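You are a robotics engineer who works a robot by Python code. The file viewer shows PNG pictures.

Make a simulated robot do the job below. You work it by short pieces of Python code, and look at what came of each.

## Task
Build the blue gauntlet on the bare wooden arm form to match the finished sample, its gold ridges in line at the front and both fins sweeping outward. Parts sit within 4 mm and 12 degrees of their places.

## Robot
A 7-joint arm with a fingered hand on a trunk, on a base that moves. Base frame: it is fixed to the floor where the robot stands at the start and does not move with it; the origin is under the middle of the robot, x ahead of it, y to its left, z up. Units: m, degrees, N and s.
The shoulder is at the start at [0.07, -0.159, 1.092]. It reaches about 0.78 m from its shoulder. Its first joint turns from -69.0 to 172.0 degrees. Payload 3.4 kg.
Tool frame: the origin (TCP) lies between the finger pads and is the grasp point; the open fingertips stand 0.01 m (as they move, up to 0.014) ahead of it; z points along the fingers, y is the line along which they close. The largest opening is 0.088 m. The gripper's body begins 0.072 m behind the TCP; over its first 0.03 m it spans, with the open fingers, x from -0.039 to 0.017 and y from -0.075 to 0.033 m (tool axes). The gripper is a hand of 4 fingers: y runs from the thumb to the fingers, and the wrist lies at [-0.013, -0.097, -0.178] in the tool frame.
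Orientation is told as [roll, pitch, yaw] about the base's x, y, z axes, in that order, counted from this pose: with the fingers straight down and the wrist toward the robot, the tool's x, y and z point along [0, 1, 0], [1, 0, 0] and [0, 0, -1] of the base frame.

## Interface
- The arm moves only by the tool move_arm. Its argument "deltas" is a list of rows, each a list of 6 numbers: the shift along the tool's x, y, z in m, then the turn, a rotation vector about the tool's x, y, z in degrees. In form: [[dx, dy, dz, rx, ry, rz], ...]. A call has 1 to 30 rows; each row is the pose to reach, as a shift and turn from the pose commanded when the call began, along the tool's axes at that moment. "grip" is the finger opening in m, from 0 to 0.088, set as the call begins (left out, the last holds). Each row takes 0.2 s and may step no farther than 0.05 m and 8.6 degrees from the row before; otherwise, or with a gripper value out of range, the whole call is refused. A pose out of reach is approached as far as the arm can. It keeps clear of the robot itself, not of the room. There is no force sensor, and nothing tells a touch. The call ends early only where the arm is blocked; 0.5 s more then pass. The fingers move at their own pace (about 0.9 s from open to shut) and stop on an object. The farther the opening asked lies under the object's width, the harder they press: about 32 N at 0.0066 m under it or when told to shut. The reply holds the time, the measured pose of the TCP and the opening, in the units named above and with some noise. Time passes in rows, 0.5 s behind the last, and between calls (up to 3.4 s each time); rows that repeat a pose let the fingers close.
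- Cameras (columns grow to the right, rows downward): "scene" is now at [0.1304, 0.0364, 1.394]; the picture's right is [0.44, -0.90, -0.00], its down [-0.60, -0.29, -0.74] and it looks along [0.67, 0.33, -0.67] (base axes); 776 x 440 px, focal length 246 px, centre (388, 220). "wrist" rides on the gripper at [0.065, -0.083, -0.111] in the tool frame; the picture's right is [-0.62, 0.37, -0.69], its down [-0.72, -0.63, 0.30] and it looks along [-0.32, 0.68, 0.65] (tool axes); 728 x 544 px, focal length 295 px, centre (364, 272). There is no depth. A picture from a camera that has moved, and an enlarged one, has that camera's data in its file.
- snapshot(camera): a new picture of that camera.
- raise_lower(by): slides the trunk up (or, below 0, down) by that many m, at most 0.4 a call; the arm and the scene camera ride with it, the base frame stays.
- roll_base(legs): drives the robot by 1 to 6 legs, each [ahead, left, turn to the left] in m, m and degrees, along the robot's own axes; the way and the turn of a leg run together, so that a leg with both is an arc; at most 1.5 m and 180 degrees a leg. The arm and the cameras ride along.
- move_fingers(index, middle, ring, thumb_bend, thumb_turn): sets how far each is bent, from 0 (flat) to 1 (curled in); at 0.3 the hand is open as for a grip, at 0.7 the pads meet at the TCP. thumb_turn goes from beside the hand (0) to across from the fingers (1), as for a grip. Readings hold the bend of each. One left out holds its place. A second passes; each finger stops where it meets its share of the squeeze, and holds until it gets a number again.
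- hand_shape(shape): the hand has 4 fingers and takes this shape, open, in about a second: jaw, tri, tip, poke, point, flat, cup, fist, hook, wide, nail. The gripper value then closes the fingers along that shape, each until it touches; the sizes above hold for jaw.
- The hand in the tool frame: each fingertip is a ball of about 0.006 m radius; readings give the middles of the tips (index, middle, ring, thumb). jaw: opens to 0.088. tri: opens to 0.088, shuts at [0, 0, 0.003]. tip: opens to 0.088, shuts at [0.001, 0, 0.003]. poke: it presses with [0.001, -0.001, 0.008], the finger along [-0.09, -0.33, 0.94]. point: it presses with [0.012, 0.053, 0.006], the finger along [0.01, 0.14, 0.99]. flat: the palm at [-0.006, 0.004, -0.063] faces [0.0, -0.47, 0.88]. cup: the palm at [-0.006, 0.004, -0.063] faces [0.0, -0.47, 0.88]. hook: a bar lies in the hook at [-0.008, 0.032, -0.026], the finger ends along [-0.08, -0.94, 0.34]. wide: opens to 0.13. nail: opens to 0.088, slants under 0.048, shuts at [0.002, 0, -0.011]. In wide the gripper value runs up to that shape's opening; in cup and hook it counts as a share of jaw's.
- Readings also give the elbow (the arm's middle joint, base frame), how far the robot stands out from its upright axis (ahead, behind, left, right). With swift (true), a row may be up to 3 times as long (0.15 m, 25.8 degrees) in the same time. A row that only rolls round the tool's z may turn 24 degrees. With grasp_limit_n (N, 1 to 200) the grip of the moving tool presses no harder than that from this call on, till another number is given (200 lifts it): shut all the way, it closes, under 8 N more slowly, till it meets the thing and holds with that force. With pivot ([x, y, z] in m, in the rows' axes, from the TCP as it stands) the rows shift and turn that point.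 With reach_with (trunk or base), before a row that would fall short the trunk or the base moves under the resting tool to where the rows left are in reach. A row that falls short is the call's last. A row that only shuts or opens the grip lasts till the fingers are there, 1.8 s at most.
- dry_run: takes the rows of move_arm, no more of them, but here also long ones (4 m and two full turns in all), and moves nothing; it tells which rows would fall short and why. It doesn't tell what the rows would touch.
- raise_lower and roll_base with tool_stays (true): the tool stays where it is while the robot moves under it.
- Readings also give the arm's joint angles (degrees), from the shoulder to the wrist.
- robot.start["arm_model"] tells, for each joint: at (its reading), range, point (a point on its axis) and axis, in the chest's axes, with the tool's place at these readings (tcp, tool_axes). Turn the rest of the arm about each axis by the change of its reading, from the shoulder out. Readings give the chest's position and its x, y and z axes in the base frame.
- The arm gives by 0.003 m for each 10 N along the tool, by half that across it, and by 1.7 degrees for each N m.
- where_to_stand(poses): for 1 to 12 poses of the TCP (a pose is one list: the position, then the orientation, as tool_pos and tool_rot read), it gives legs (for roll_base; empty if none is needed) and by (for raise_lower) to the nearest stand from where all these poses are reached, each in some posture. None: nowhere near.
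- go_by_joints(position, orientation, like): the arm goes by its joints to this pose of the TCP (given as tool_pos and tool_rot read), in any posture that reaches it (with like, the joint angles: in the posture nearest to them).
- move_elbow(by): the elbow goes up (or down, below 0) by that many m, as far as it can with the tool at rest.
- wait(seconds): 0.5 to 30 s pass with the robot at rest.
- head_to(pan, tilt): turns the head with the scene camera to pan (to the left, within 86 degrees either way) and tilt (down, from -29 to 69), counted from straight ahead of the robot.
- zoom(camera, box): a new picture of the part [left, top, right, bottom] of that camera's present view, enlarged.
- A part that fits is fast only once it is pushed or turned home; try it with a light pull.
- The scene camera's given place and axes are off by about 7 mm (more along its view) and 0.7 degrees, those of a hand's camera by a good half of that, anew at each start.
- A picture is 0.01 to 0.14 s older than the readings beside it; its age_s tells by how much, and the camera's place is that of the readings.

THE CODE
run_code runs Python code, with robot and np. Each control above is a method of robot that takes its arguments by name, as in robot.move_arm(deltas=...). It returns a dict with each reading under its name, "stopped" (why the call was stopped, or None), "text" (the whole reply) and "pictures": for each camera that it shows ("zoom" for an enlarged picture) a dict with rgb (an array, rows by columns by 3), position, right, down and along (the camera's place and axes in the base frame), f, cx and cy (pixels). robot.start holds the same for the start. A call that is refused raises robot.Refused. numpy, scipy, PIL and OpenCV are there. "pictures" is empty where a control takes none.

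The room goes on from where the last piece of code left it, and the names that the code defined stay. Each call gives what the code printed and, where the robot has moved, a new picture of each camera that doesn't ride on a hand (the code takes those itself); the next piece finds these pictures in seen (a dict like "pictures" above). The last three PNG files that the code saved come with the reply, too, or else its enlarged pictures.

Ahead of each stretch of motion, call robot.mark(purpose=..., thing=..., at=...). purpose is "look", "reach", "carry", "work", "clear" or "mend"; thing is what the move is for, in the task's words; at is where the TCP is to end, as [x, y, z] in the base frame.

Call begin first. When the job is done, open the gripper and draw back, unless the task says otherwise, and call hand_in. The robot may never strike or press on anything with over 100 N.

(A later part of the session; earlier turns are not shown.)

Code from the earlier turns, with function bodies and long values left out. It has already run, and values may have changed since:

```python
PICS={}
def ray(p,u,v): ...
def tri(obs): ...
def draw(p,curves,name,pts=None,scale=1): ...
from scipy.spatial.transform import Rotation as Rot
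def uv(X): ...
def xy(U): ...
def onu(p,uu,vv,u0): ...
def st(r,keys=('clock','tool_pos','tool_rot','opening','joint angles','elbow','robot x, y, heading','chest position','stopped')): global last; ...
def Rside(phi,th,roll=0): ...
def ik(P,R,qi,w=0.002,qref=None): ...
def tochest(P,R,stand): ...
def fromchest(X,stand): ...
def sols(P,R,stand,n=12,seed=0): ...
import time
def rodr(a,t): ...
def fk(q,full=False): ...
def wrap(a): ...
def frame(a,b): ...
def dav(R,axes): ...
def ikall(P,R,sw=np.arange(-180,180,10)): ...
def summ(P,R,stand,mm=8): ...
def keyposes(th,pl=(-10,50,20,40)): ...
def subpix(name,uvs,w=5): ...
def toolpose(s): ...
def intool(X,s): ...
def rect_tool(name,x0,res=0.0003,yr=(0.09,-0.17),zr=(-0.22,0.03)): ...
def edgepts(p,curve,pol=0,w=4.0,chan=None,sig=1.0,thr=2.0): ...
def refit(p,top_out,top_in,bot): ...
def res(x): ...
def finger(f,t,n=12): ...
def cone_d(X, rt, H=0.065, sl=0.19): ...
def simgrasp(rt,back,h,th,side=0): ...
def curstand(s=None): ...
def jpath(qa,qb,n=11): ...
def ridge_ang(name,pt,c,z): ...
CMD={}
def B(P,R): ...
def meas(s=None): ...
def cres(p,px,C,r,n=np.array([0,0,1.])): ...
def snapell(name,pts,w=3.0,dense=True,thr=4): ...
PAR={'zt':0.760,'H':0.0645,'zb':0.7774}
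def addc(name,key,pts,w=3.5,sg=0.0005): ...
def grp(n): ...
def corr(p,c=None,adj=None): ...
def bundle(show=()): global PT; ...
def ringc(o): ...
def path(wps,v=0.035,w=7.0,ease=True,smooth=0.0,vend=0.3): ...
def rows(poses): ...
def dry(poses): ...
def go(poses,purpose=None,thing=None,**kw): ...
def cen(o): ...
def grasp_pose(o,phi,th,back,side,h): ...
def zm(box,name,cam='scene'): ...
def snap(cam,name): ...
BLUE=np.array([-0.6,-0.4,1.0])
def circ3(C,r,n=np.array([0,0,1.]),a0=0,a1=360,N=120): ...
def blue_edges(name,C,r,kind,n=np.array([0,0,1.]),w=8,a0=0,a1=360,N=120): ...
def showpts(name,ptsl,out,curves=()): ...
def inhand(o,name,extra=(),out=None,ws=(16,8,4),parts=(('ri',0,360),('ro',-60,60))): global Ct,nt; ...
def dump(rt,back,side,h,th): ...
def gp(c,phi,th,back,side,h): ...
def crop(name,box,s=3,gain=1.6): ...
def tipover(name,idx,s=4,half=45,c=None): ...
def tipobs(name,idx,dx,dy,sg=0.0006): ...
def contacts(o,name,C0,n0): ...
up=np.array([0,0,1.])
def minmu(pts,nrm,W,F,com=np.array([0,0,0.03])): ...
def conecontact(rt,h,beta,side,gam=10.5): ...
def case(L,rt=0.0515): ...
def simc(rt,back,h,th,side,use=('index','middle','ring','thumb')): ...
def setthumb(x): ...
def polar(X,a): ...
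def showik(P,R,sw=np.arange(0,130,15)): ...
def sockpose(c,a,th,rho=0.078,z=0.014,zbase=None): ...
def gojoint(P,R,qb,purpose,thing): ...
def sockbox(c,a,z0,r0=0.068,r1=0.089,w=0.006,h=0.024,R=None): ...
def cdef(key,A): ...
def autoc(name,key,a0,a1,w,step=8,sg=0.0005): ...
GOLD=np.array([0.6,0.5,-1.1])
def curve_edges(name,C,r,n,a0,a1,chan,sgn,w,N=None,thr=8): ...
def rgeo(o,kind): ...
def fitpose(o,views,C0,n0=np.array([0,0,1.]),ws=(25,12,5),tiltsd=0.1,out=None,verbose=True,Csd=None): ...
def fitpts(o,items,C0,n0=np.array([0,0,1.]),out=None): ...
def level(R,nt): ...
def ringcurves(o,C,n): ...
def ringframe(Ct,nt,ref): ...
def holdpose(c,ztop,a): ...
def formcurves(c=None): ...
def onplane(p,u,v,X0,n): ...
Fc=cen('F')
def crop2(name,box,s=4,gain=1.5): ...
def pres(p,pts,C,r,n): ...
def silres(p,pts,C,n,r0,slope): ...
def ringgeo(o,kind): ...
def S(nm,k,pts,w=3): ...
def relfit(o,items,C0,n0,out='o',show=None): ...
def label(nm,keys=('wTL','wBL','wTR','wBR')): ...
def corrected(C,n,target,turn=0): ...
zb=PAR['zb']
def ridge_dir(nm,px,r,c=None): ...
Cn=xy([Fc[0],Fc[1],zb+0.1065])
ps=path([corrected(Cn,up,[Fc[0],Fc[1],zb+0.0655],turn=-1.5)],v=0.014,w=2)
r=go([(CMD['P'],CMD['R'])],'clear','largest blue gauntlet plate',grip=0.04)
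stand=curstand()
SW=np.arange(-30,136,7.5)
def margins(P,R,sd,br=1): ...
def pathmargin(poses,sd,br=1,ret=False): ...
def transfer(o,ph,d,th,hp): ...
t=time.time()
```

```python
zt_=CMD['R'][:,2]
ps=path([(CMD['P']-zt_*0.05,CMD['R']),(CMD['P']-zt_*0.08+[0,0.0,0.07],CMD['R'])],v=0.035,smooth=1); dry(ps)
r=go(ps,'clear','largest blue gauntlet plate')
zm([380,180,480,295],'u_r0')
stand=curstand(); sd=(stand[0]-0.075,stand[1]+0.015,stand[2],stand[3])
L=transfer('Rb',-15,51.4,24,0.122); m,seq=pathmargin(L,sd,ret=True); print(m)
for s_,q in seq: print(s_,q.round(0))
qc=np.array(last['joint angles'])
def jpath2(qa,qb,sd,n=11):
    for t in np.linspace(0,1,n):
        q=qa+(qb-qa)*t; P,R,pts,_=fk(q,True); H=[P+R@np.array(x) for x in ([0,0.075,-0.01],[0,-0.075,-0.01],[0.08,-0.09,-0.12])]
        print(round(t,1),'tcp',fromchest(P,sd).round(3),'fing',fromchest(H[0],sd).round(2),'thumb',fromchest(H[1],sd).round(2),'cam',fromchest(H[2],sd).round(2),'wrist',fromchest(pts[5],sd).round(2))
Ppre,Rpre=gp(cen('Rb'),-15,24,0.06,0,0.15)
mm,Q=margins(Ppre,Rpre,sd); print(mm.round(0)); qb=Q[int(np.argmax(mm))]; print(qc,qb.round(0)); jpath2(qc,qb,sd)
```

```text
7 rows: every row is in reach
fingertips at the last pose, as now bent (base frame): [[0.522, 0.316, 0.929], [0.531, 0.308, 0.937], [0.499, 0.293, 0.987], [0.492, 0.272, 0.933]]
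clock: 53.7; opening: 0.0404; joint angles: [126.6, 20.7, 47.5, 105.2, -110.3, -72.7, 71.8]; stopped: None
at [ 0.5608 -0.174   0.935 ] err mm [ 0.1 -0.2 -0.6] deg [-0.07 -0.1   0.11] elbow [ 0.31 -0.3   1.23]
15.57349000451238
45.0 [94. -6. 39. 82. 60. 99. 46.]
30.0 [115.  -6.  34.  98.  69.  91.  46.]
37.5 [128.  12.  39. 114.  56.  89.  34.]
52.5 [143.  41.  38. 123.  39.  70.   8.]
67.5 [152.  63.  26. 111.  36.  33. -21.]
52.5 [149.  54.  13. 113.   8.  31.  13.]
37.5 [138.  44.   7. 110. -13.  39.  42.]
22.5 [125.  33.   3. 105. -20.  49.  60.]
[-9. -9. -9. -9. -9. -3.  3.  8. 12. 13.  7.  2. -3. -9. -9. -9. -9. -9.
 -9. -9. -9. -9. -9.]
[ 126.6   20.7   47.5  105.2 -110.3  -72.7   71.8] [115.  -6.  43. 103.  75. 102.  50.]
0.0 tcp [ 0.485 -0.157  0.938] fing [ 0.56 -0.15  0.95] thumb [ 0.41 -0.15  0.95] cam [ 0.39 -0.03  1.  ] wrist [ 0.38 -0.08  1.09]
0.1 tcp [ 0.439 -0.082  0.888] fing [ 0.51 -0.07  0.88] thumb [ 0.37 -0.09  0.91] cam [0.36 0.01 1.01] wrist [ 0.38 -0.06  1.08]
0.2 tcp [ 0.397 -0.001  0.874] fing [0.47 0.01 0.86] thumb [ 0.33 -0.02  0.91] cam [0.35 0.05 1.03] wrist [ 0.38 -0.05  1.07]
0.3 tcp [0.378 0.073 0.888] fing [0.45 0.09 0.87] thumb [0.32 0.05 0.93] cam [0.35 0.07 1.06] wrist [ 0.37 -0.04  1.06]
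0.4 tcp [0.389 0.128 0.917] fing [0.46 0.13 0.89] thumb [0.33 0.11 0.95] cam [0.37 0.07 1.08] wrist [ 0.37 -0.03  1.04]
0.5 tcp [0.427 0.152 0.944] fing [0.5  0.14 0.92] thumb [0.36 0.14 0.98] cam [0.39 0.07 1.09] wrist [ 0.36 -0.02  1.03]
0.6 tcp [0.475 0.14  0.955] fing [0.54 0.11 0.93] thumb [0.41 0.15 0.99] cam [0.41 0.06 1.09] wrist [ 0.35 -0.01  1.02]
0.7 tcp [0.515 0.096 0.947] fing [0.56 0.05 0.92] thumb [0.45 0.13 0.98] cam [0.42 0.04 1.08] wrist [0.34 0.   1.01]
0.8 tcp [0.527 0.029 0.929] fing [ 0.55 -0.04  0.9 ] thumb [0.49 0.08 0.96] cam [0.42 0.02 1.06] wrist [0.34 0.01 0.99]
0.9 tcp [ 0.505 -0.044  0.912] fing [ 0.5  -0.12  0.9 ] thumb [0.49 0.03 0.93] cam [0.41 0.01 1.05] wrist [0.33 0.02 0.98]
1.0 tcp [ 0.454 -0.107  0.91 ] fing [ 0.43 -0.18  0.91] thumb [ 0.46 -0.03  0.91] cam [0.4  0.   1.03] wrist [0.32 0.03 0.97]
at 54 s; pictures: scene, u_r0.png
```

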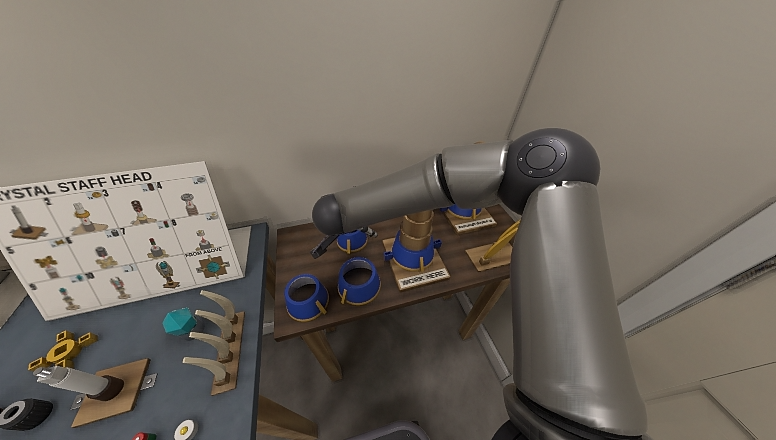

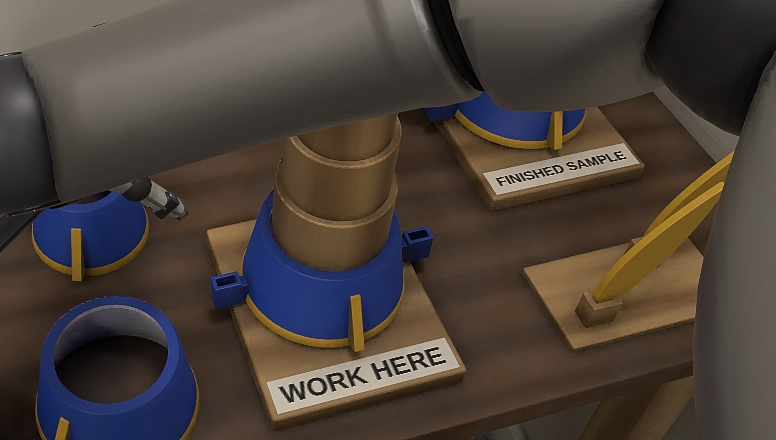

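```python
def evalj(qa,qb,sd,n=15):
    T=[];H=[]
    for t in np.linspace(0,1,n):
        P,R=fk(qa+(qb-qa)*t); T.append(fromchest(P,sd)); H+=[fromchest(P+R@np.array(x),sd) for x in ([0,0.075,-0.01],[0,-0.075,-0.01],[0.08,-0.09,-0.12])]
    T=np.array(T); H=np.array(H); d=T[-1]-T[0]; s=np.clip((T-T[0])@d/(d@d+1e-9),0,1); dev=np.linalg.norm(T-T[0]-np.outer(s,d),axis=1).max()
    return dict(dev=round(dev,3),sink=round(min(T[0,2],T[-1,2])-T[:,2].min(),3),len=round(np.linalg.norm(np.diff(T,axis=0),axis=1).sum(),2),minz=H[:,2].min().round(3),maxv=H[:,1].max().round(3),form=np.hypot(*(H[:,:2]-Fc[:2]).T).min().round(3))
out=[]
for u_ in (0.46,0.52):
  for v_ in (-0.12,-0.07):
    for z_ in (0.95,1.0,1.05):
      for ph in (10,30,50):
        P=np.array([u_,v_,z_]); R=Rside(ph,24); mm,Q=margins(P,R,sd)
        for j in (8,10,12):
            if mm[j]>10:
                e=evalj(qc,Q[j],sd); out.append((e['len']+np.linalg.norm(P-Ppre)+abs(ph+15)*0.002,P,ph,SW[j],Q[j].round(0),e))
out=[o for o in out if o[5]['dev']<0.185 and o[5]['sink']<0.04]
out.sort(key=lambda o:o[0])
for o in out[:8]: print(round(o[0],2),*o[1:])
```

```text
0.69 [ 0.52 -0.12  1.05] 50 30.0 [152.  24.  19. 122.   9.  36.  38.] {'dev': np.float64(0.154), 'sink': np.float64(0.039), 'len': np.float64(0.4), 'minz': np.float64(0.886), 'maxv': np.float64(-0.014), 'form': np.float64(0.122)}
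0.72 [ 0.52 -0.12  1.05] 50 45.0 [145.  36.  29. 122.  17.  39.  17.] {'dev': np.float64(0.165), 'sink': np.float64(0.037), 'len': np.float64(0.43), 'minz': np.float64(0.89), 'maxv': np.float64(0.007), 'form': np.float64(0.122)}
0.74 [ 0.52 -0.07  1.05] 50 30.0 [148.  20.  27. 121.  19.  41.  33.] {'dev': np.float64(0.176), 'sink': np.float64(0.039), 'len': np.float64(0.45), 'minz': np.float64(0.887), 'maxv': np.float64(0.032), 'form': np.float64(0.147)}
0.77 [ 0.52 -0.12  1.05] 50 60.0 [135.  47.  43. 122.  24.  44.  -1.] {'dev': np.float64(0.183), 'sink': np.float64(0.037), 'len': np.float64(0.48), 'minz': np.float64(0.889), 'maxv': np.float64(0.032), 'form': np.float64(0.122)}
0.77 [ 0.52 -0.07  1.05] 50 45.0 [140.  31.  38. 121.  24.  45.  15.] {'dev': np.float64(0.182), 'sink': np.float64(0.038), 'len': np.float64(0.48), 'minz': np.float64(0.888), 'maxv': np.float64(0.054), 'form': np.float64(0.147)}
at 54 s; pictures: none, as the robot has not moved
```

```python
robot.mark(purpose='reach',thing='second blue gauntlet plate',at=[round(float(a),3) for a in xy(CMD['P']+[-0.075,0.015,0])])
r=robot.roll_base(legs=[[-0.075,0.013,0.0]]); st(r,('clock','robot x, y, heading','stopped'))
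stand=curstand(); print(stand)
r=robot.hand_shape(shape='wide'); r=robot.move_fingers(thumb_bend=0.3); st(r,('clock','opening','bend','fingertips'))
qc=np.array(last['joint angles']); P=np.array([0.515,-0.115,1.045]); R=Rside(48,24); mm,Q=margins(P,R,stand); print(Q[8].round(0),evalj(qc,Q[8],stand))
r=gojoint(P,R,Q[8],'reach','second blue gauntlet plate')
setthumb(-0.0116)
def thumbgap(rt,back,side,h,th):
    R=Rside(0,th); P=np.array([-back,side,h]); X,r,s=finger('thumb',0); d,n=cone_d(X@R.T+P,rt); k=np.argmin(d-r); return round((d-r)[k]*1000,1),round(s[k],2)
print([(sd_,thumbgap(0.0466,0.011,sd_,0.048,24)) for sd_ in (0.004,0.005,0.006,0.007,0.008)])
pre=gp(cen('Rb'),-15,24,0.05,0.006,0.085)
ps=path([(np.array([0.475,-0.108,0.95]),Rside(15,24)),pre],smooth=1); dry(ps)
```

```text
clock: 55.3; robot x, y, heading: [-0.0033, -0.0733, 46.0]; stopped: None
(np.float64(-0.052970034221332445), np.float64(-0.0452346711559935), np.float64(-1.4261630386611728), np.float64(1.0873))
clock: 57.3; opening: 0.1053; bend: [0.13, 0.15, 0.12, 0.2, 1.0]; fingertips: [[0.0054, 0.0713, -0.0121], [-0.0095, 0.0714, -0.0109], [-0.0229, 0.0707, -0.0136], [-0.0112, -0.0482, -0.0001]]
[151.  24.  21. 124.  13.  40.  36.] {'dev': np.float64(0.166), 'sink': np.float64(0.041), 'len': np.float64(0.42), 'minz': np.float64(0.884), 'maxv': np.float64(-0.003), 'form': np.float64(0.125)}
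clock: 61.0; opening: 0.1053; joint angles: [151.0, 23.3, 21.3, 123.6, 13.5, 39.5, 35.7]; stopped: None
at [ 0.5151 -0.1147  1.0453] err mm [0.1 0.3 0.3] [-0.   0.   0.2]
[(0.004, (np.float64(-2.3), np.float64(2.92))), (0.005, (np.float64(-1.3), np.float64(2.92))), (0.006, (np.float64(-0.4), np.float64(2.83))), (0.007, (np.float64(0.5), np.float64(2.83))), (0.008, (np.float64(1.5), np.float64(2.83)))]
11 rows: every row is in reach
fingertips at the last pose, as now bent (base frame): [[0.422, 0.206, 0.854], [0.418, 0.204, 0.84], [0.411, 0.199, 0.829], [0.362, 0.309, 0.834]]
at 61 s; pictures: scene
```

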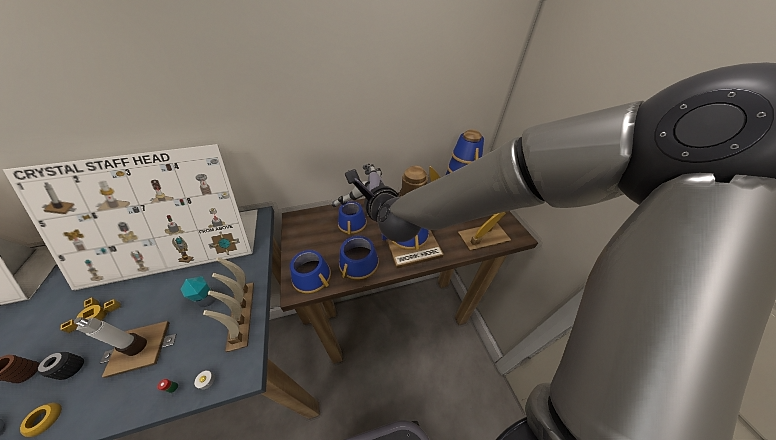

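```python
pre=gp(cen('Rb'),-15,24,0.042,0.008,0.075)
ps=path([(np.array([0.478,-0.108,0.95]),Rside(15,24)),pre],smooth=1); dry(ps)
r=go(ps,'reach','second blue gauntlet plate'); print(r['fingertips'])
zm([150,200,480,544],'w28z',cam='wrist')
C,n=fitpose('Rb',[('w28z',[('ri',0,360),('ro',-75,45)])],xy(cen('Rb')+[0,0,PAR['zt']+PAR['H']]),ws=(16,8,4),out='o'); print(cen('Rb'))
```

```text
11 rows: every row is in reach
fingertips at the last pose, as now bent (base frame): [[0.428, 0.212, 0.844], [0.424, 0.21, 0.83], [0.416, 0.205, 0.819], [0.368, 0.315, 0.824]]
clock: 64.0; opening: 0.1053; joint angles: [105.3, -14.2, 33.5, 89.8, 74.7, 94.5, 51.6]; stopped: None
at [ 0.4736 -0.1032  0.8354] err mm [0.4 0.2 1.2] deg [0.15 0.17 0.1 ] elbow [ 0.28 -0.13  1.13]
[[0.0054, 0.0713, -0.0121], [-0.0095, 0.0714, -0.0109], [-0.0229, 0.0707, -0.0136], [-0.0112, -0.0482, -0.0001]]
Rb top [ 0.51   -0.1219  0.8237] tilt(u,v) deg [0.2 0.1] med res 0.26 n 122
[ 0.51170965 -0.12199801  0.        ]
at 64 s; pictures: scene, w28z.png, o0.png
```

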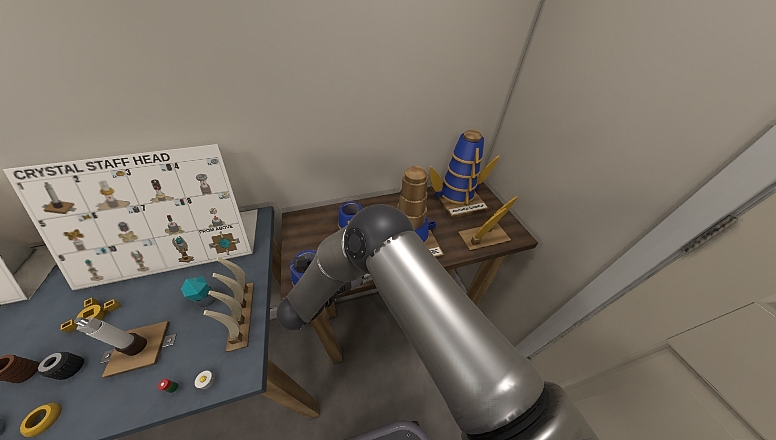

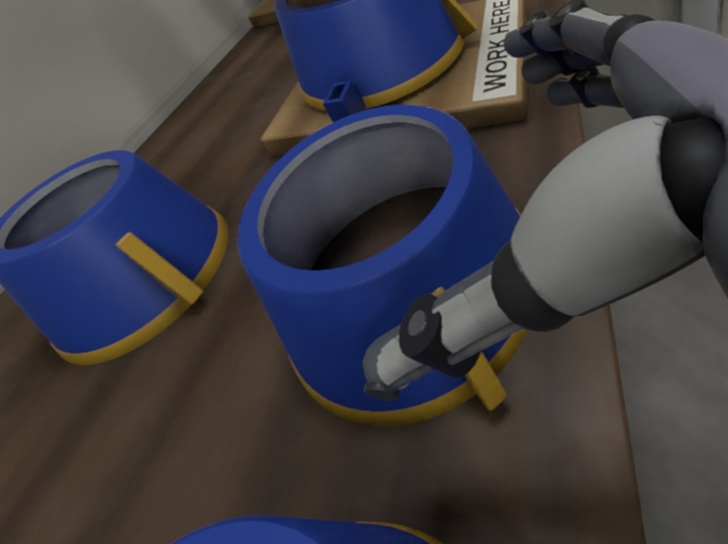

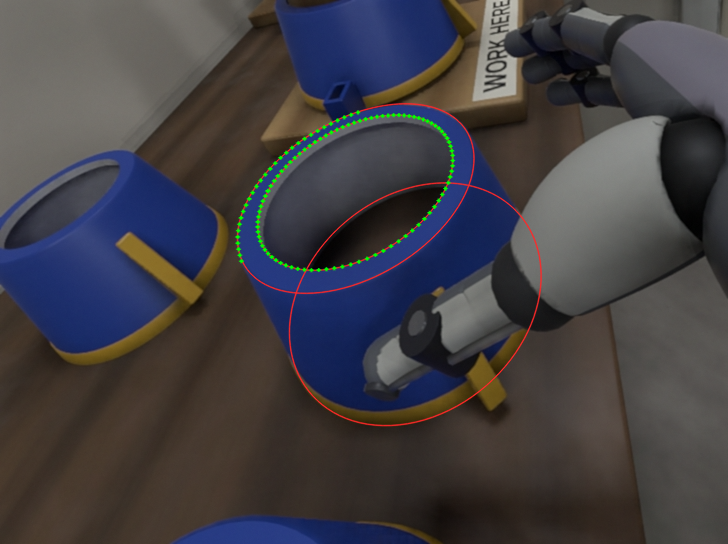

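```python
WP=[k for k in PICS if PICS[k]['cam']=='wrist' and 'state' in PICS[k]]
u_={}
for k in WP: u_[grp(k)]=k
TP=[];TR=[]
for k in u_.values():
    p=PICS[k]; Pm,Rm=toolpose(p['state']); TP.append(Rm.T@(p['position']-Pm)); TR.append(Rm.T@np.stack([p['right'],p['down'],p['along']],1))
CAMP=np.mean(TP,0); CAMR=Rot.from_matrix(TR).mean().as_matrix(); print(len(TP),CAMP.round(4),np.std(TP,0).round(4))
def rel(name,C,n):
    """a fitted pose in the tool frame, by the camera's fixed place on the hand"""
    p=PICS[name]; Rc=np.stack([p['right'],p['down'],p['along']],1); return CAMP+CAMR@Rc.T@(C-p['position']),CAMR@Rc.T@n
Ct,nt=rel('w28z',C,n); cb=CMD['P']+CMD['R']@Ct; print('ring by commanded pose',cb.round(4))
cRb=(cb+np.r_[cen('Rb')[:2],0.8245])/2
GB=gp(cRb,-15,24,0.011,0.008,0.0475)
ps=path([gp(cRb,-15,24,0.022,0.008,0.054),GB],v=0.014,smooth=1)
r=go(ps,'reach','second blue gauntlet plate')
def inhand(o,name,out=None,ws=(16,8,4),parts=(('ri',0,360),('ro',-60,60)),box=[170,200,480,544],guess=None):
    global Ct,nt
    zm(box,name,cam='wrist'); Pm,Rm=toolpose(last); phi=np.degrees(np.arctan2(*uv(Rm[:,2])[1::-1]))
    g=(Pm+Rm@Ct,Rm@nt) if guess is None else guess
    C,n=fitpose(o,[(name,[(k,a+phi,b+phi) for k,a,b in parts])],*g,ws=ws,out=out)
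    Ct,nt=rel(name,C,n); f=np.array([0,0,1.])-nt*nt[2]; f/=np.linalg.norm(f); l=np.cross(nt,f); print('in tool',Ct.round(4),nt.round(3),end=' ')
    for nm,t in zip('imrt',last['fingertips']):
        d=np.array(t)-Ct; h=d@nt; rho=np.hypot(d@f,d@l); wall=PAR[o+'ro']+0.185*max(-h,0)
        print(f'| {nm}: h={h*1000:.1f} b={np.degrees(np.arctan2(-d@f,abs(d@l))):.0f} gap={(rho-wall)*0.983*1000-6:.1f}',end=' ')
    print(); return C,n
C,n=inhand('Rb','w29z',guess=(C,up))
r=robot.move_fingers(index=0.45,middle=0.45,ring=0.45,thumb_bend=0.55); st(r,('clock','opening','bend','fingertips'))
C,n=inhand('Rb','w30z',ws=(25,10,4))
r=robot.wait(seconds=0.6); st(r,('clock','opening','bend','fingertips'))
C,n=inhand('Rb','w31z',out='o')
```

```text
24 [ 0.0652 -0.0839 -0.111 ] [0.0011 0.0009 0.0008]
ring by commanded pose [ 0.5119 -0.1229  0.8242]
clock: 65.4; opening: 0.1053; joint angles: [97.8, -12.6, 32.0, 79.6, 69.0, 92.7, 47.0]; stopped: None
at [ 0.5034 -0.1113  0.807 ] err mm [0.1 0.6 0.3] deg [0.12 0.07 0.1 ] elbow [ 0.28 -0.14  1.1 ]
Rb top [ 0.5108 -0.123   0.8234] tilt(u,v) deg [0.2 0.1] med res 0.24 n 122
in tool [0.0203 0.0081 0.0027] [ 0.914 -0.005 -0.405] | i: h=-7.9 b=17 gap=11.7 | m: h=-22.0 b=21 gap=10.8 | r: h=-33.2 b=28 gap=11.3 | t: h=-27.4 b=15 gap=0.7 
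clock: 66.8; opening: 0.0882; bend: [0.37, 0.36, 0.37, 0.07, 1.0]; fingertips: [[0.0062, 0.0441, 0.0011], [-0.0099, 0.0443, 0.0009], [-0.0254, 0.0431, 0.0005], [-0.0085, -0.0574, -0.004]]
Rb top [ 0.5181 -0.1105  0.8251] tilt(u,v) deg [-0.5 -1.3] med res 0.25 n 118
in tool [ 0.0215 -0.0069  0.0062] [ 0.913  0.032 -0.406] | i: h=-10.2 b=11 gap=-2.1 | m: h=-24.8 b=18 gap=-2.3 | r: h=-38.9 b=24 gap=-3.1 | t: h=-24.9 b=24 gap=-3.1 
clock: 67.4; opening: 0.0881; bend: [0.37, 0.36, 0.37, 0.12, 1.0]; fingertips: [[0.0062, 0.0441, 0.0011], [-0.0099, 0.0443, 0.0009], [-0.0254, 0.0431, 0.0005], [-0.0079, -0.058, -0.0028]]
Rb top [ 0.5186 -0.1101  0.8251] tilt(u,v) deg [-0.5 -1.3] med res 0.21 n 115
in tool [ 0.0216 -0.007   0.0065] [ 0.913  0.033 -0.406] | i: h=-10.2 b=11 gap=-1.9 | m: h=-24.8 b=18 gap=-2.1 | r: h=-38.8 b=25 gap=-2.8 | t: h=-24.8 b=23 gap=-3.1
at 67 s; pictures: scene, w30z.png, w31z.png, o0.png
```

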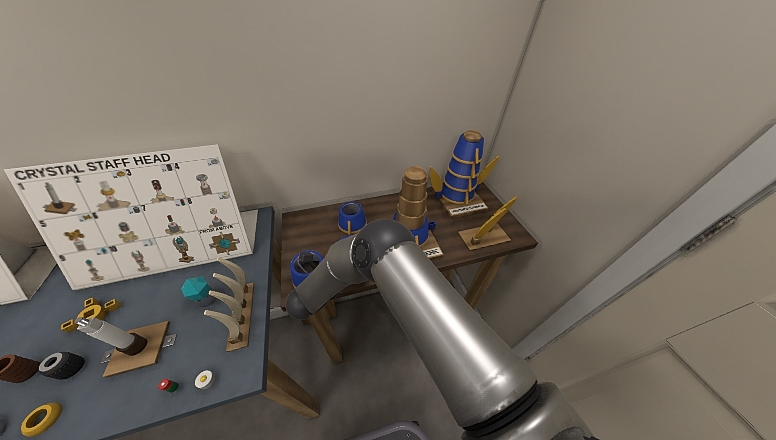

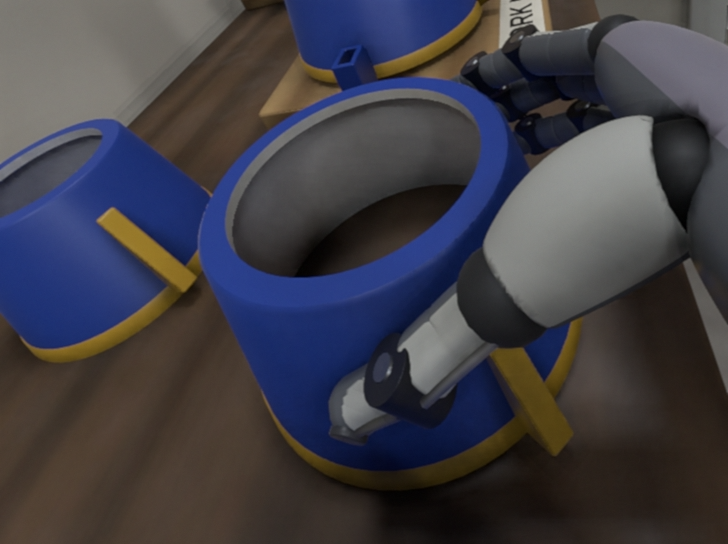

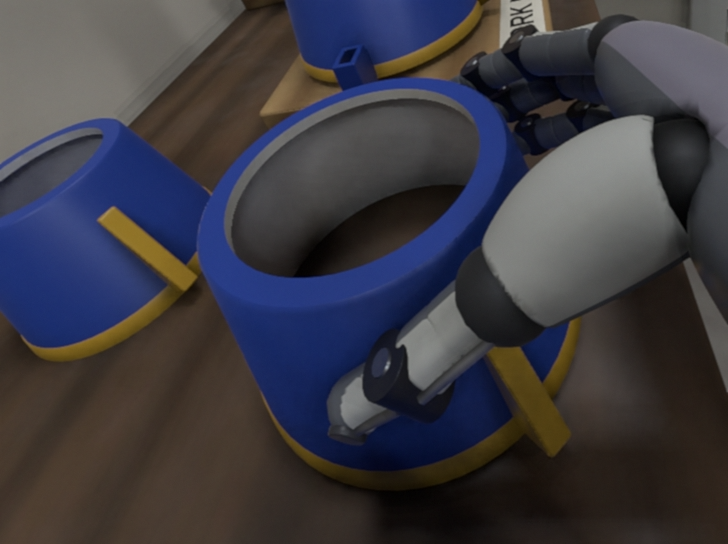

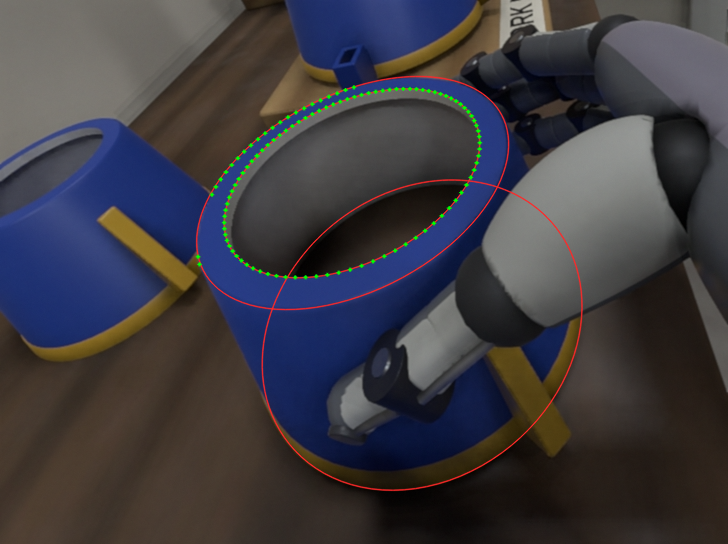

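```python
ps=path([(GB[0]+[0,0,0.016],GB[1])],v=0.006); print(len(ps))
r=go(ps,'carry','second blue gauntlet plate'); print(r['fingertips'],r['bend'])
C,n=inhand('Rb','w32z',out='o')
print('lowest rim point above table', C[2]-PAR['H']*n[2]-PAR['Rbrb']*np.hypot(*n[:2])-PAR['zt'])
```

```text
5
clock: 68.7; opening: 0.088; joint angles: [100.6, -11.8, 33.1, 82.3, 69.7, 93.2, 46.7]; stopped: None
at [ 0.5043 -0.1107  0.8227] err mm [ 1.1  1.2 -0. ] deg [0.12 0.07 0.2 ] elbow [ 0.28 -0.14  1.11]
[[0.0054, 0.044, 0.0007], [-0.0109, 0.0432, 0.0009], [-0.0258, 0.0419, 0.0001], [-0.0064, -0.0575, -0.0026]] [0.37, 0.36, 0.37, 0.12, 1.0]
Rb top [ 0.5184 -0.1096  0.8386] tilt(u,v) deg [-0.1 -3.4] med res 0.19 n 112
in tool [ 0.0212 -0.0065  0.0071] [ 0.916  0.057 -0.397] | i: h=-9.0 b=12 gap=-1.9 | m: h=-24.1 b=18 gap=-2.8 | r: h=-37.5 b=25 gap=-3.2 | t: h=-24.3 b=23 gap=-3.6 
lowest rim point above table 0.010599385502922165
at 69 s; pictures: scene, w32z.png, o0.png
```

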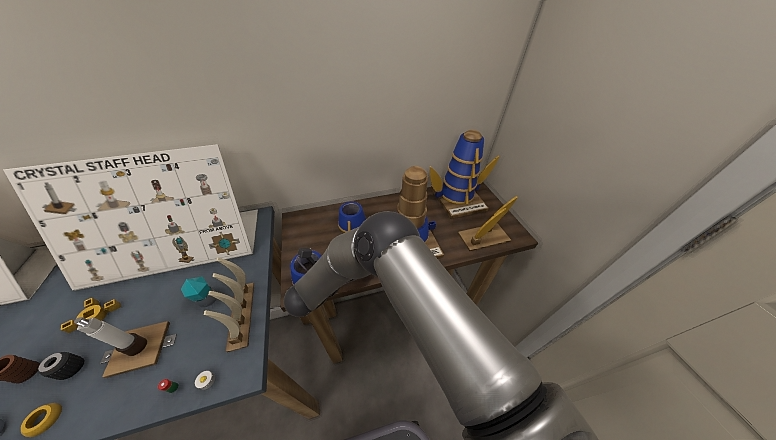

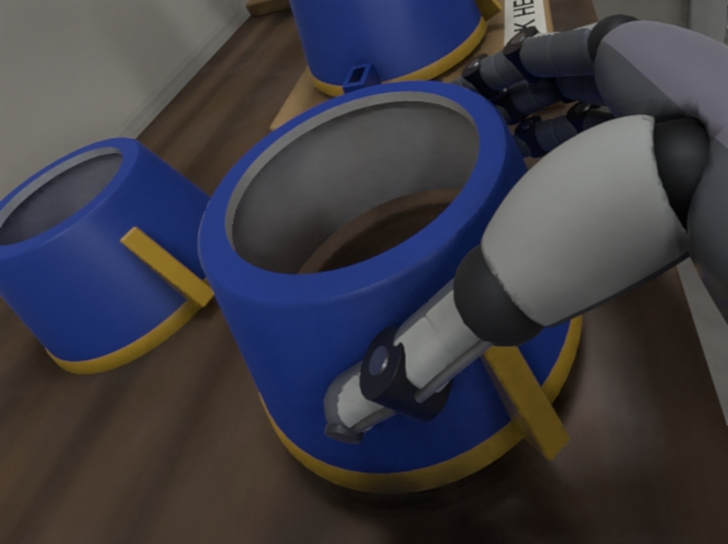

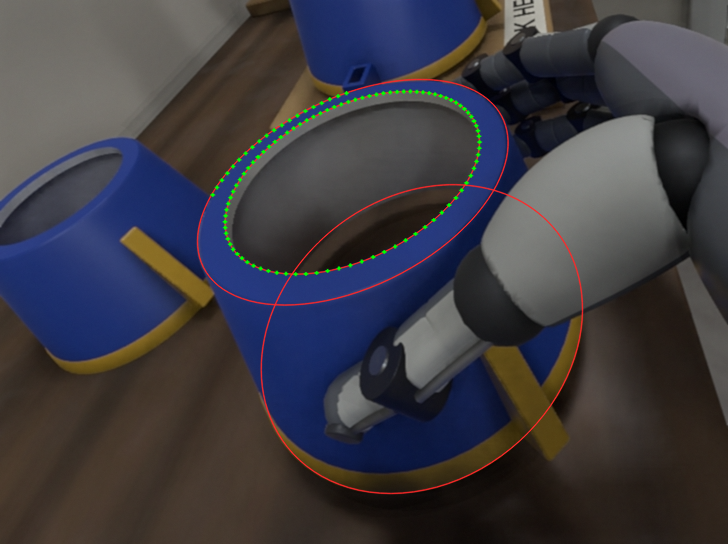

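```python
def ridge_tool(o,nm,px,which,C,n):
    r=PAR[o+'ro']+(0.0042 if which=='top' else 0.0247); oo,d=ray(corr(nm),*px); e=oo-C; ep=e-n*(e@n); dp=d-n*(d@n); A=dp@dp; Bq=ep@dp; t=(-Bq-np.sqrt(Bq*Bq-A*(ep@ep-r*r)))/A; X=oo+t*d
    print('ridge point depth below top',round(-(X-C)@n,4)); return rel(nm,X,n)[0]
ridge_t=ridge_tool('Rb','w32z',(561,449),'bot',C,n)
RF=ringframe(Ct,nt,ridge_t); a_now=np.degrees(np.arctan2(*(CMD['R']@RF[:,0])[1::-1])); print(a_now)
c0=CMD['P']+CMD['R']@Ct
ps=path([holdpose(c0,c0[2]+0.045,a_now+3)],v=0.018,w=3); print(len(ps))
r=go(ps,'carry','second blue gauntlet plate'); print(r['fingertips'],r['bend'])
C,n=inhand('Rb','w33z',out='o')
```

```text
ridge point depth below top 0.0542
134.26134919618374
5
clock: 70.0; opening: 0.088; joint angles: [108.6, -10.2, 34.5, 89.7, 69.8, 94.5, 43.7]; stopped: None
at [ 0.5043 -0.1143  0.8691] err mm [ 0.9 -0.6  1.1] deg [ 0.11  0.17 -0.04] elbow [ 0.28 -0.15  1.15]
[[0.0054, 0.044, 0.0007], [-0.0109, 0.0432, 0.0009], [-0.0258, 0.0419, 0.0001], [-0.0064, -0.0575, -0.0026]] [0.37, 0.36, 0.37, 0.12, 1.0]
Rb top [ 0.5197 -0.1086  0.8839] tilt(u,v) deg [-0.  -0.2] med res 0.19 n 112
in tool [ 0.0212 -0.0064  0.0071] [ 0.916  0.056 -0.398] | i: h=-9.0 b=12 gap=-1.9 | m: h=-24.1 b=19 gap=-2.8 | r: h=-37.5 b=25 gap=-3.2 | t: h=-24.2 b=23 gap=-3.5
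at 70 s; pictures: scene, w33z.png, o0.png
```

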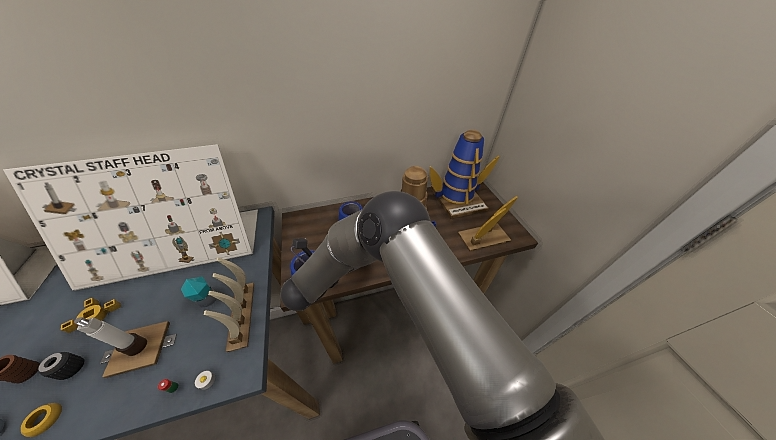

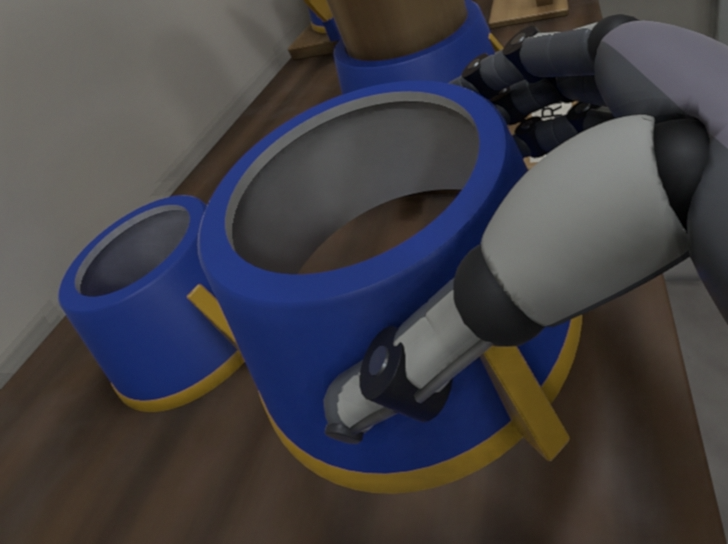

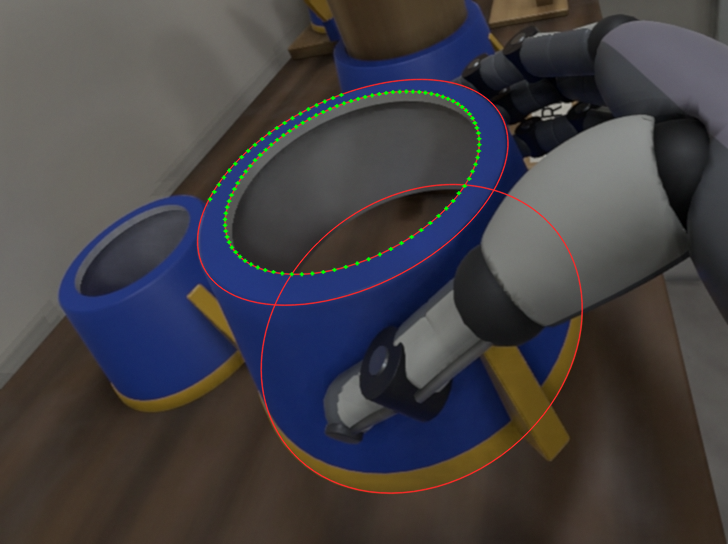

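```python
RF=ringframe(Ct,nt,ridge_t); zb=PAR['zb']; ZT=zb+PAR['Fz5']; c0=CMD['P']+CMD['R']@Ct
wps=[holdpose([0.525,-0.125],1.01,150),holdpose([0.538,-0.18],ZT+0.065+0.012,165),holdpose([0.555,-0.275],ZT+0.065+0.018,178),holdpose(Fc,ZT+0.065+0.0,180),holdpose(Fc,zb+0.252,180)]
ps=path(wps,v=0.032,w=6,smooth=1); dry(ps)
for P,R in ps: print((P+R@Ct).round(3),end=' ')
```

```text
16 rows: every row is in reach
fingertips at the last pose, as now bent (base frame): [[0.646, 0.187, 1.02], [0.645, 0.18, 1.006], [0.643, 0.174, 0.992], [0.545, 0.2, 1.005]]
[ 0.52  -0.109  0.898] [ 0.52  -0.111  0.922] [ 0.521 -0.114  0.952] [ 0.523 -0.119  0.982] [ 0.525 -0.125  1.012] [ 0.528 -0.134  1.04 ] [ 0.531 -0.147  1.067] [ 0.535 -0.165  1.091] [ 0.54  -0.191  1.101] [ 0.545 -0.22   1.104] [ 0.55  -0.249  1.105] [ 0.556 -0.278  1.105] [ 0.56  -0.297  1.085] [ 0.56  -0.297  1.057] [ 0.56  -0.297  1.039] [ 0.56  -0.297  1.03 ]
at 70 s; pictures: scene
```

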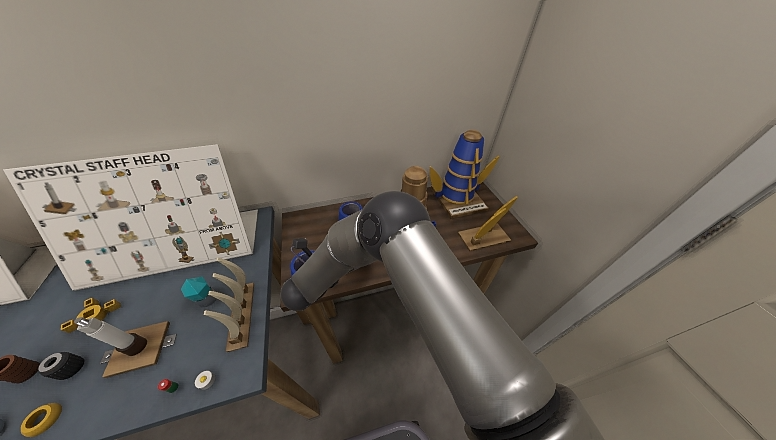

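```python
r=go(ps,'carry','second blue gauntlet plate'); print(r['fingertips'],r['bend'])
C,n=inhand('Rb','w34z',out='o',parts=(('ri',0,360),('ro',-60,60)))
zm([375,145,455,215],'v_top')
draw(corr('w34z'),formcurves(),'o1')
```

```text
clock: 73.8; opening: 0.0584; joint angles: [145.3, 52.6, 16.3, 114.1, 9.4, 41.5, 13.4]; stopped: None
at [ 0.5509 -0.311   1.0156] err mm [ 0.1 -0.1  1.9] deg [ 0.27 -0.03  0.03] elbow [ 0.13 -0.43  1.22]
[[0.0043, 0.0314, 0.0018], [-0.0112, 0.0331, 0.0011], [-0.0245, 0.0304, 0.001], [-0.0098, -0.0408, 0.0009]] [0.48, 0.46, 0.49, 0.39, 1.0]
Rb top [ 0.5132 -0.3561  1.032 ] tilt(u,v) deg [-0.3 -0.5] med res 0.17 n 9
in tool [-0.0057  0.02   -0.0564] [ 0.912  0.056 -0.406] | i: h=-13.9 b=-79 gap=3.2 | m: h=-27.7 b=-75 gap=-5.4 | r: h=-39.9 b=-76 gap=-13.3 | t: h=-30.5 b=-39 gap=19.2
at 74 s; pictures: scene, o0.png, v_top.png, o1.png
```

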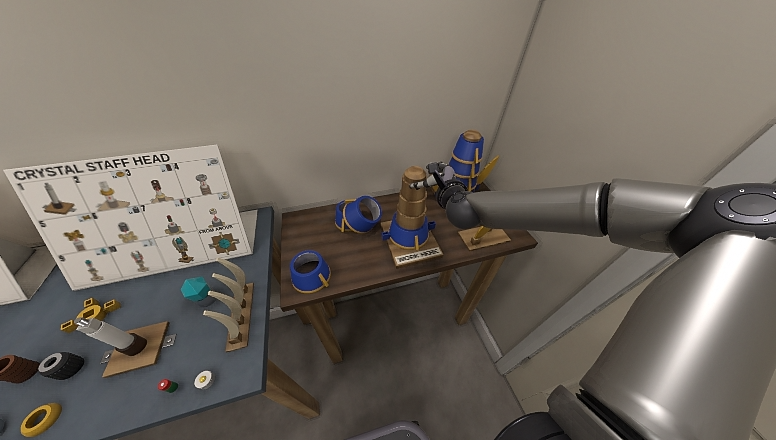

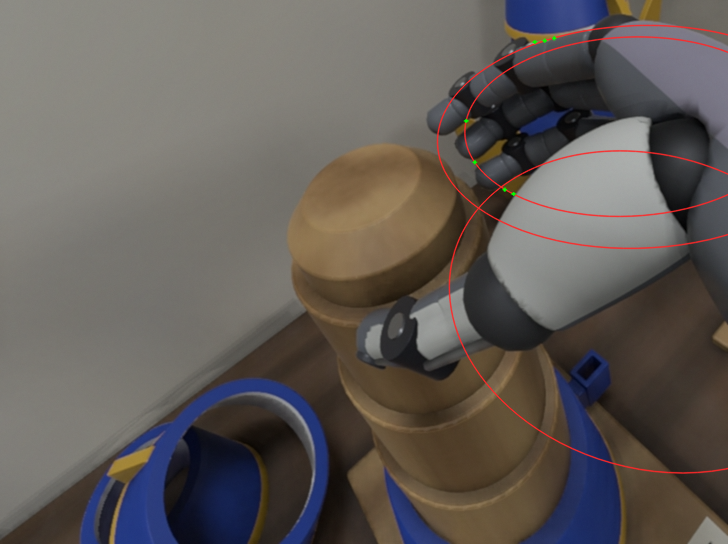

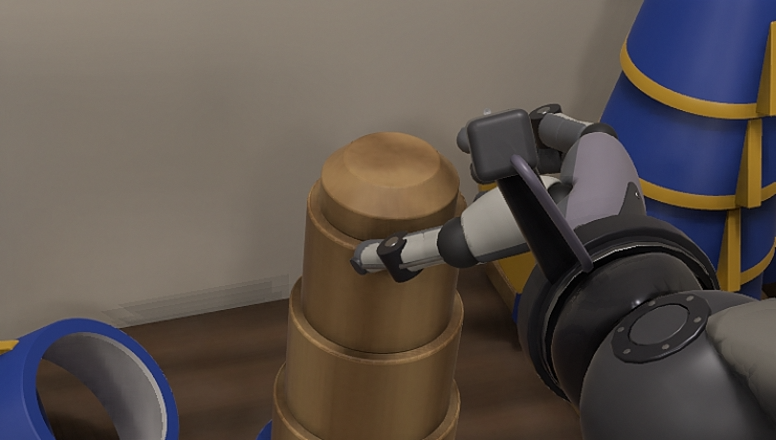

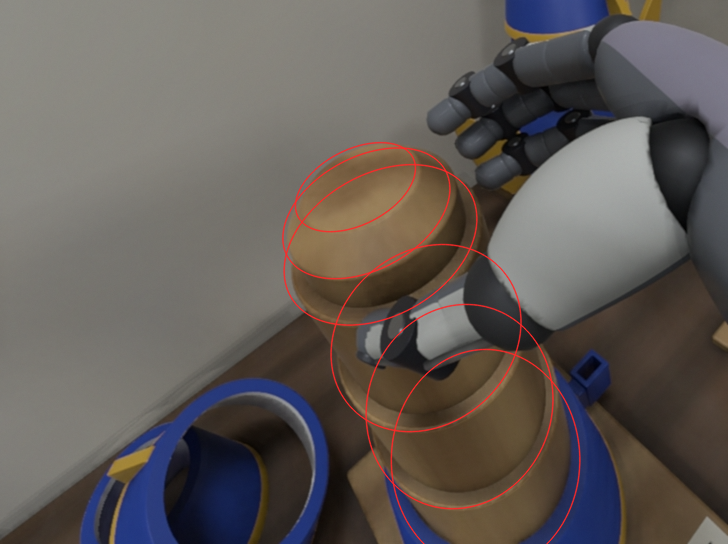

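```python
zm([320,180,410,250],'x_drop'); zm([270,120,545,310],'x_all'); snap('wrist','w35')
print(last['text'])
```

```text
clock: 73.8
tool_pos: [0.6025, 0.1929, 1.0156]
tool_rot: [66.7, -3.0, -12.0]
opening: 0.0584
shape: fingers
bend: [0.48, 0.46, 0.49, 0.39, 1.0]
fingertips: [[0.0043, 0.0314, 0.0018], [-0.0112, 0.0331, 0.0011], [-0.0245, 0.0304, 0.001], [-0.0098, -0.0408, 0.0009]]
joint angles: [145.3, 52.6, 16.3, 114.1, 9.4, 41.5, 13.4]
elbow: [0.399, -0.1984, 1.2175]
joints allow a turn about the tool's z of: [240.0, -340.0]
trunk travel left (down, up): [-0.709, 0.131]
robot x, y, heading: [-0.0034, -0.0734, 46.0]
stands out: [0.64, 0.259, 0.257, 0.455]
chest position: [-0.0023, -0.0716, 1.0869]
chest axes: [[0.6975, 0.7166, -0.0004], [-0.7166, 0.6975, 0.0014], [0.0013, -0.0007, 1.0]]
head pan, tilt: [-15.0, 46.0]
at 74 s; pictures: x_drop.png, x_all.png, w35.png
```

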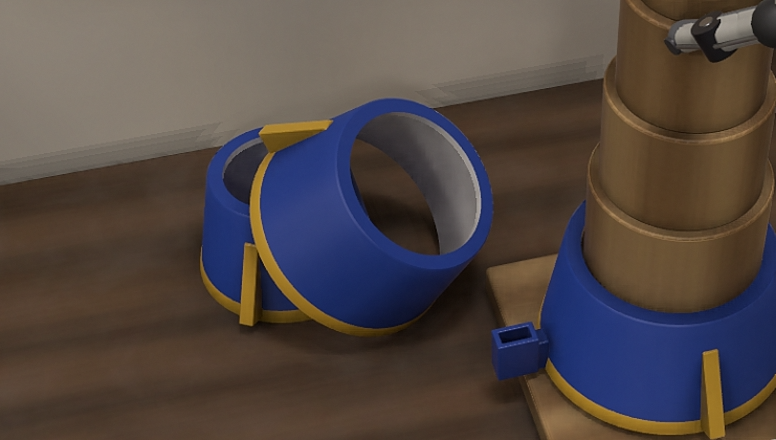

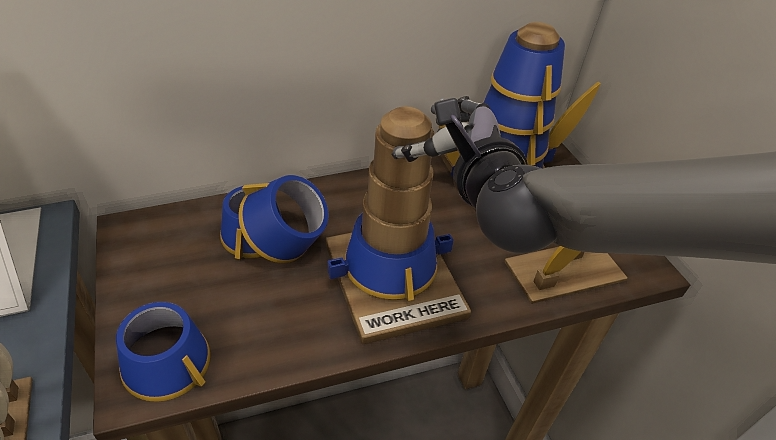

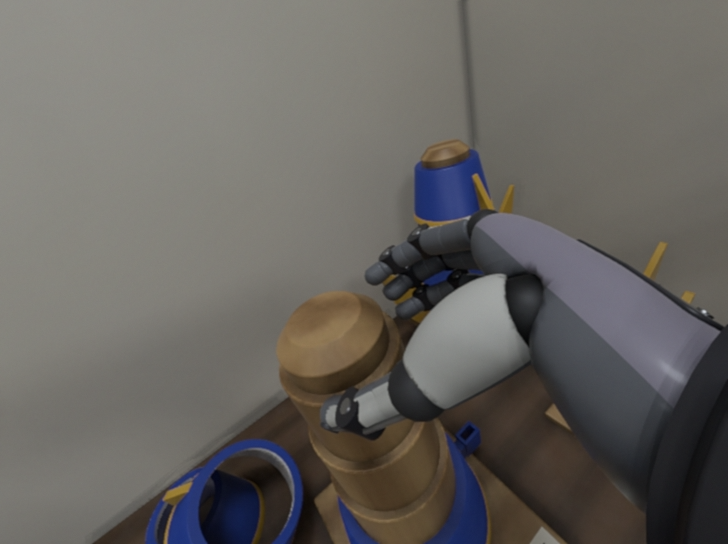

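```python
zm([130,410,330,544],'w35z',cam='wrist'); zm([325,188,390,240],'x_drop2')
print(ridge_dir('x_drop',(711,351),0.0555),ridge_dir('x_drop',(717,438),0.076))
```

```text
(np.float64(179.7), np.float64(0.0534)) (np.float64(179.1), np.float64(0.0133))
at 74 s; pictures: w35z.png, x_drop2.png
```

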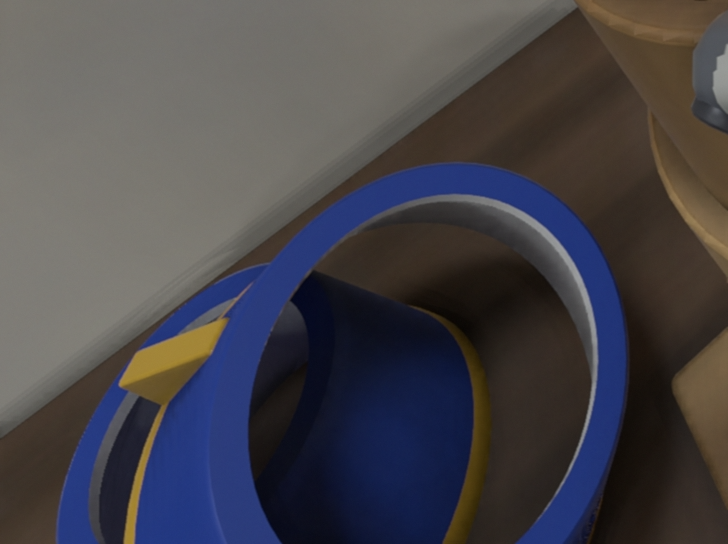

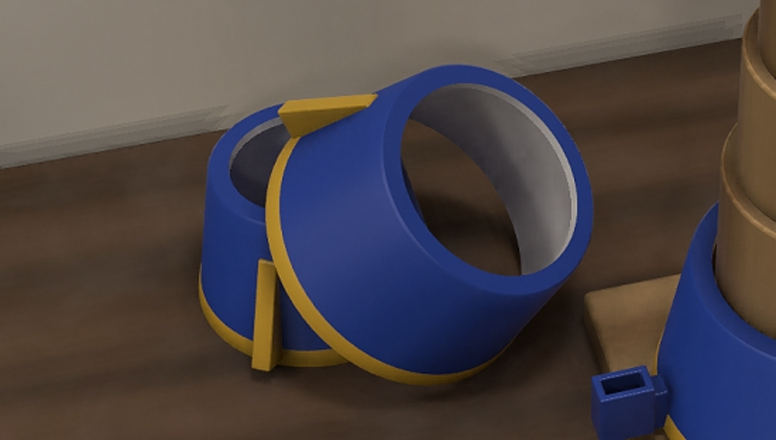

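```python
def rgeo(o,kind):
    r,dz=ringgeo(o,kind); return r,dz,(BLUE if kind in('ri','ro') else GOLD),{'ri':1,'ro':-1,'rb':-1,'rg':1}[kind]
items=[S('x_drop2','ri',[(520,276),(470,262),(425,220),(403,165),(408,118),(445,85),(490,86),(540,118),(572,175),(574,230),(550,266)]),
 S('x_drop2','ro',[(420,74),(460,64),(510,78),(560,120),(590,185),(590,240)]),
 S('x_drop2','rg',[(297,142),(280,190),(284,240),(310,295),(355,345),(410,372),(450,374)]),
 S('w35z','ri',[(262,510),(248,420),(270,330),(320,262),(390,208),(460,194),(530,216),(585,285),(598,370),(580,450),(545,510)]),
 S('w35z','ro',[(280,255),(340,200),(400,172),(460,162),(540,183),(600,245),(628,340),(620,430)])]
C,n=fitpts('Rb',items,xy([0.63,-0.205,0.845]),xy([-0.3,-0.65,0.7]),out='o')
CRb,nRb=uv(C),uv(n); print(nRb.round(3),'tilt',np.degrees(np.arccos(n[2])))
Xr,e=tri([(corr('x_drop2'),375,98),(corr('w35z'),220,333)]); d=uv(Xr)-CRb; print('ridge top',uv(Xr).round(4),e,d@nRb)
eR=d-nRb*(d@nRb); eR/=np.linalg.norm(eR); print('ridge dir',eR.round(3))
print('lowest',C[2]-PAR['H']*n[2]-0.0592*np.hypot(*n[:2]))
items=[S('x_drop2','ri',[(265,208),(240,192),(231,165),(250,135),(278,118)]),S('x_drop2','ro',[(207,165),(222,133),(255,111),(275,104)]),S('x_drop2','rg',[(201,285),(215,318),(245,340)]),S('x_drop2','rg',[(285,351),(310,351),(330,348)]),
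 S('w35z','ro',[(58,510),(72,440),(105,375),(160,320),(230,277)]),S('w35z','rg',[(440,318),(468,365),(474,430),(462,500)])]
C3,n3=fitpts('R3',items,xy([0.676,-0.133,0.8245]),up); print(cen('R3'))
print(ridge_dir('x_drop2',(266,262),0.0413,uv(C3)),ridge_dir('x_drop2',(262,371),0.0618,uv(C3)))
```

```text
Rb top [ 0.6372 -0.1894  0.844 ] tilt(u,v) deg [-24.8 -28.4] med res 1.05 max 6.2
[-0.433 -0.496  0.753] tilt 41.179912156907825
ridge top [ 0.6694 -0.1537  0.8653] [0.0009748732824688667, 0.0009748732824687052] -0.015613630807397425
ridge dir [0.507 0.556 0.658]
lowest 0.7558497924644499
R3 top [ 0.6938 -0.1253  0.8198] tilt(u,v) deg [0.9 0.4] med res 0.87 max 9.2
[ 0.67597768 -0.13299303  0.        ]
(np.float64(147.8), np.float64(0.026)) (np.float64(149.4), np.float64(-0.0146))
at 74 s; pictures: o0.png, o1.png
```

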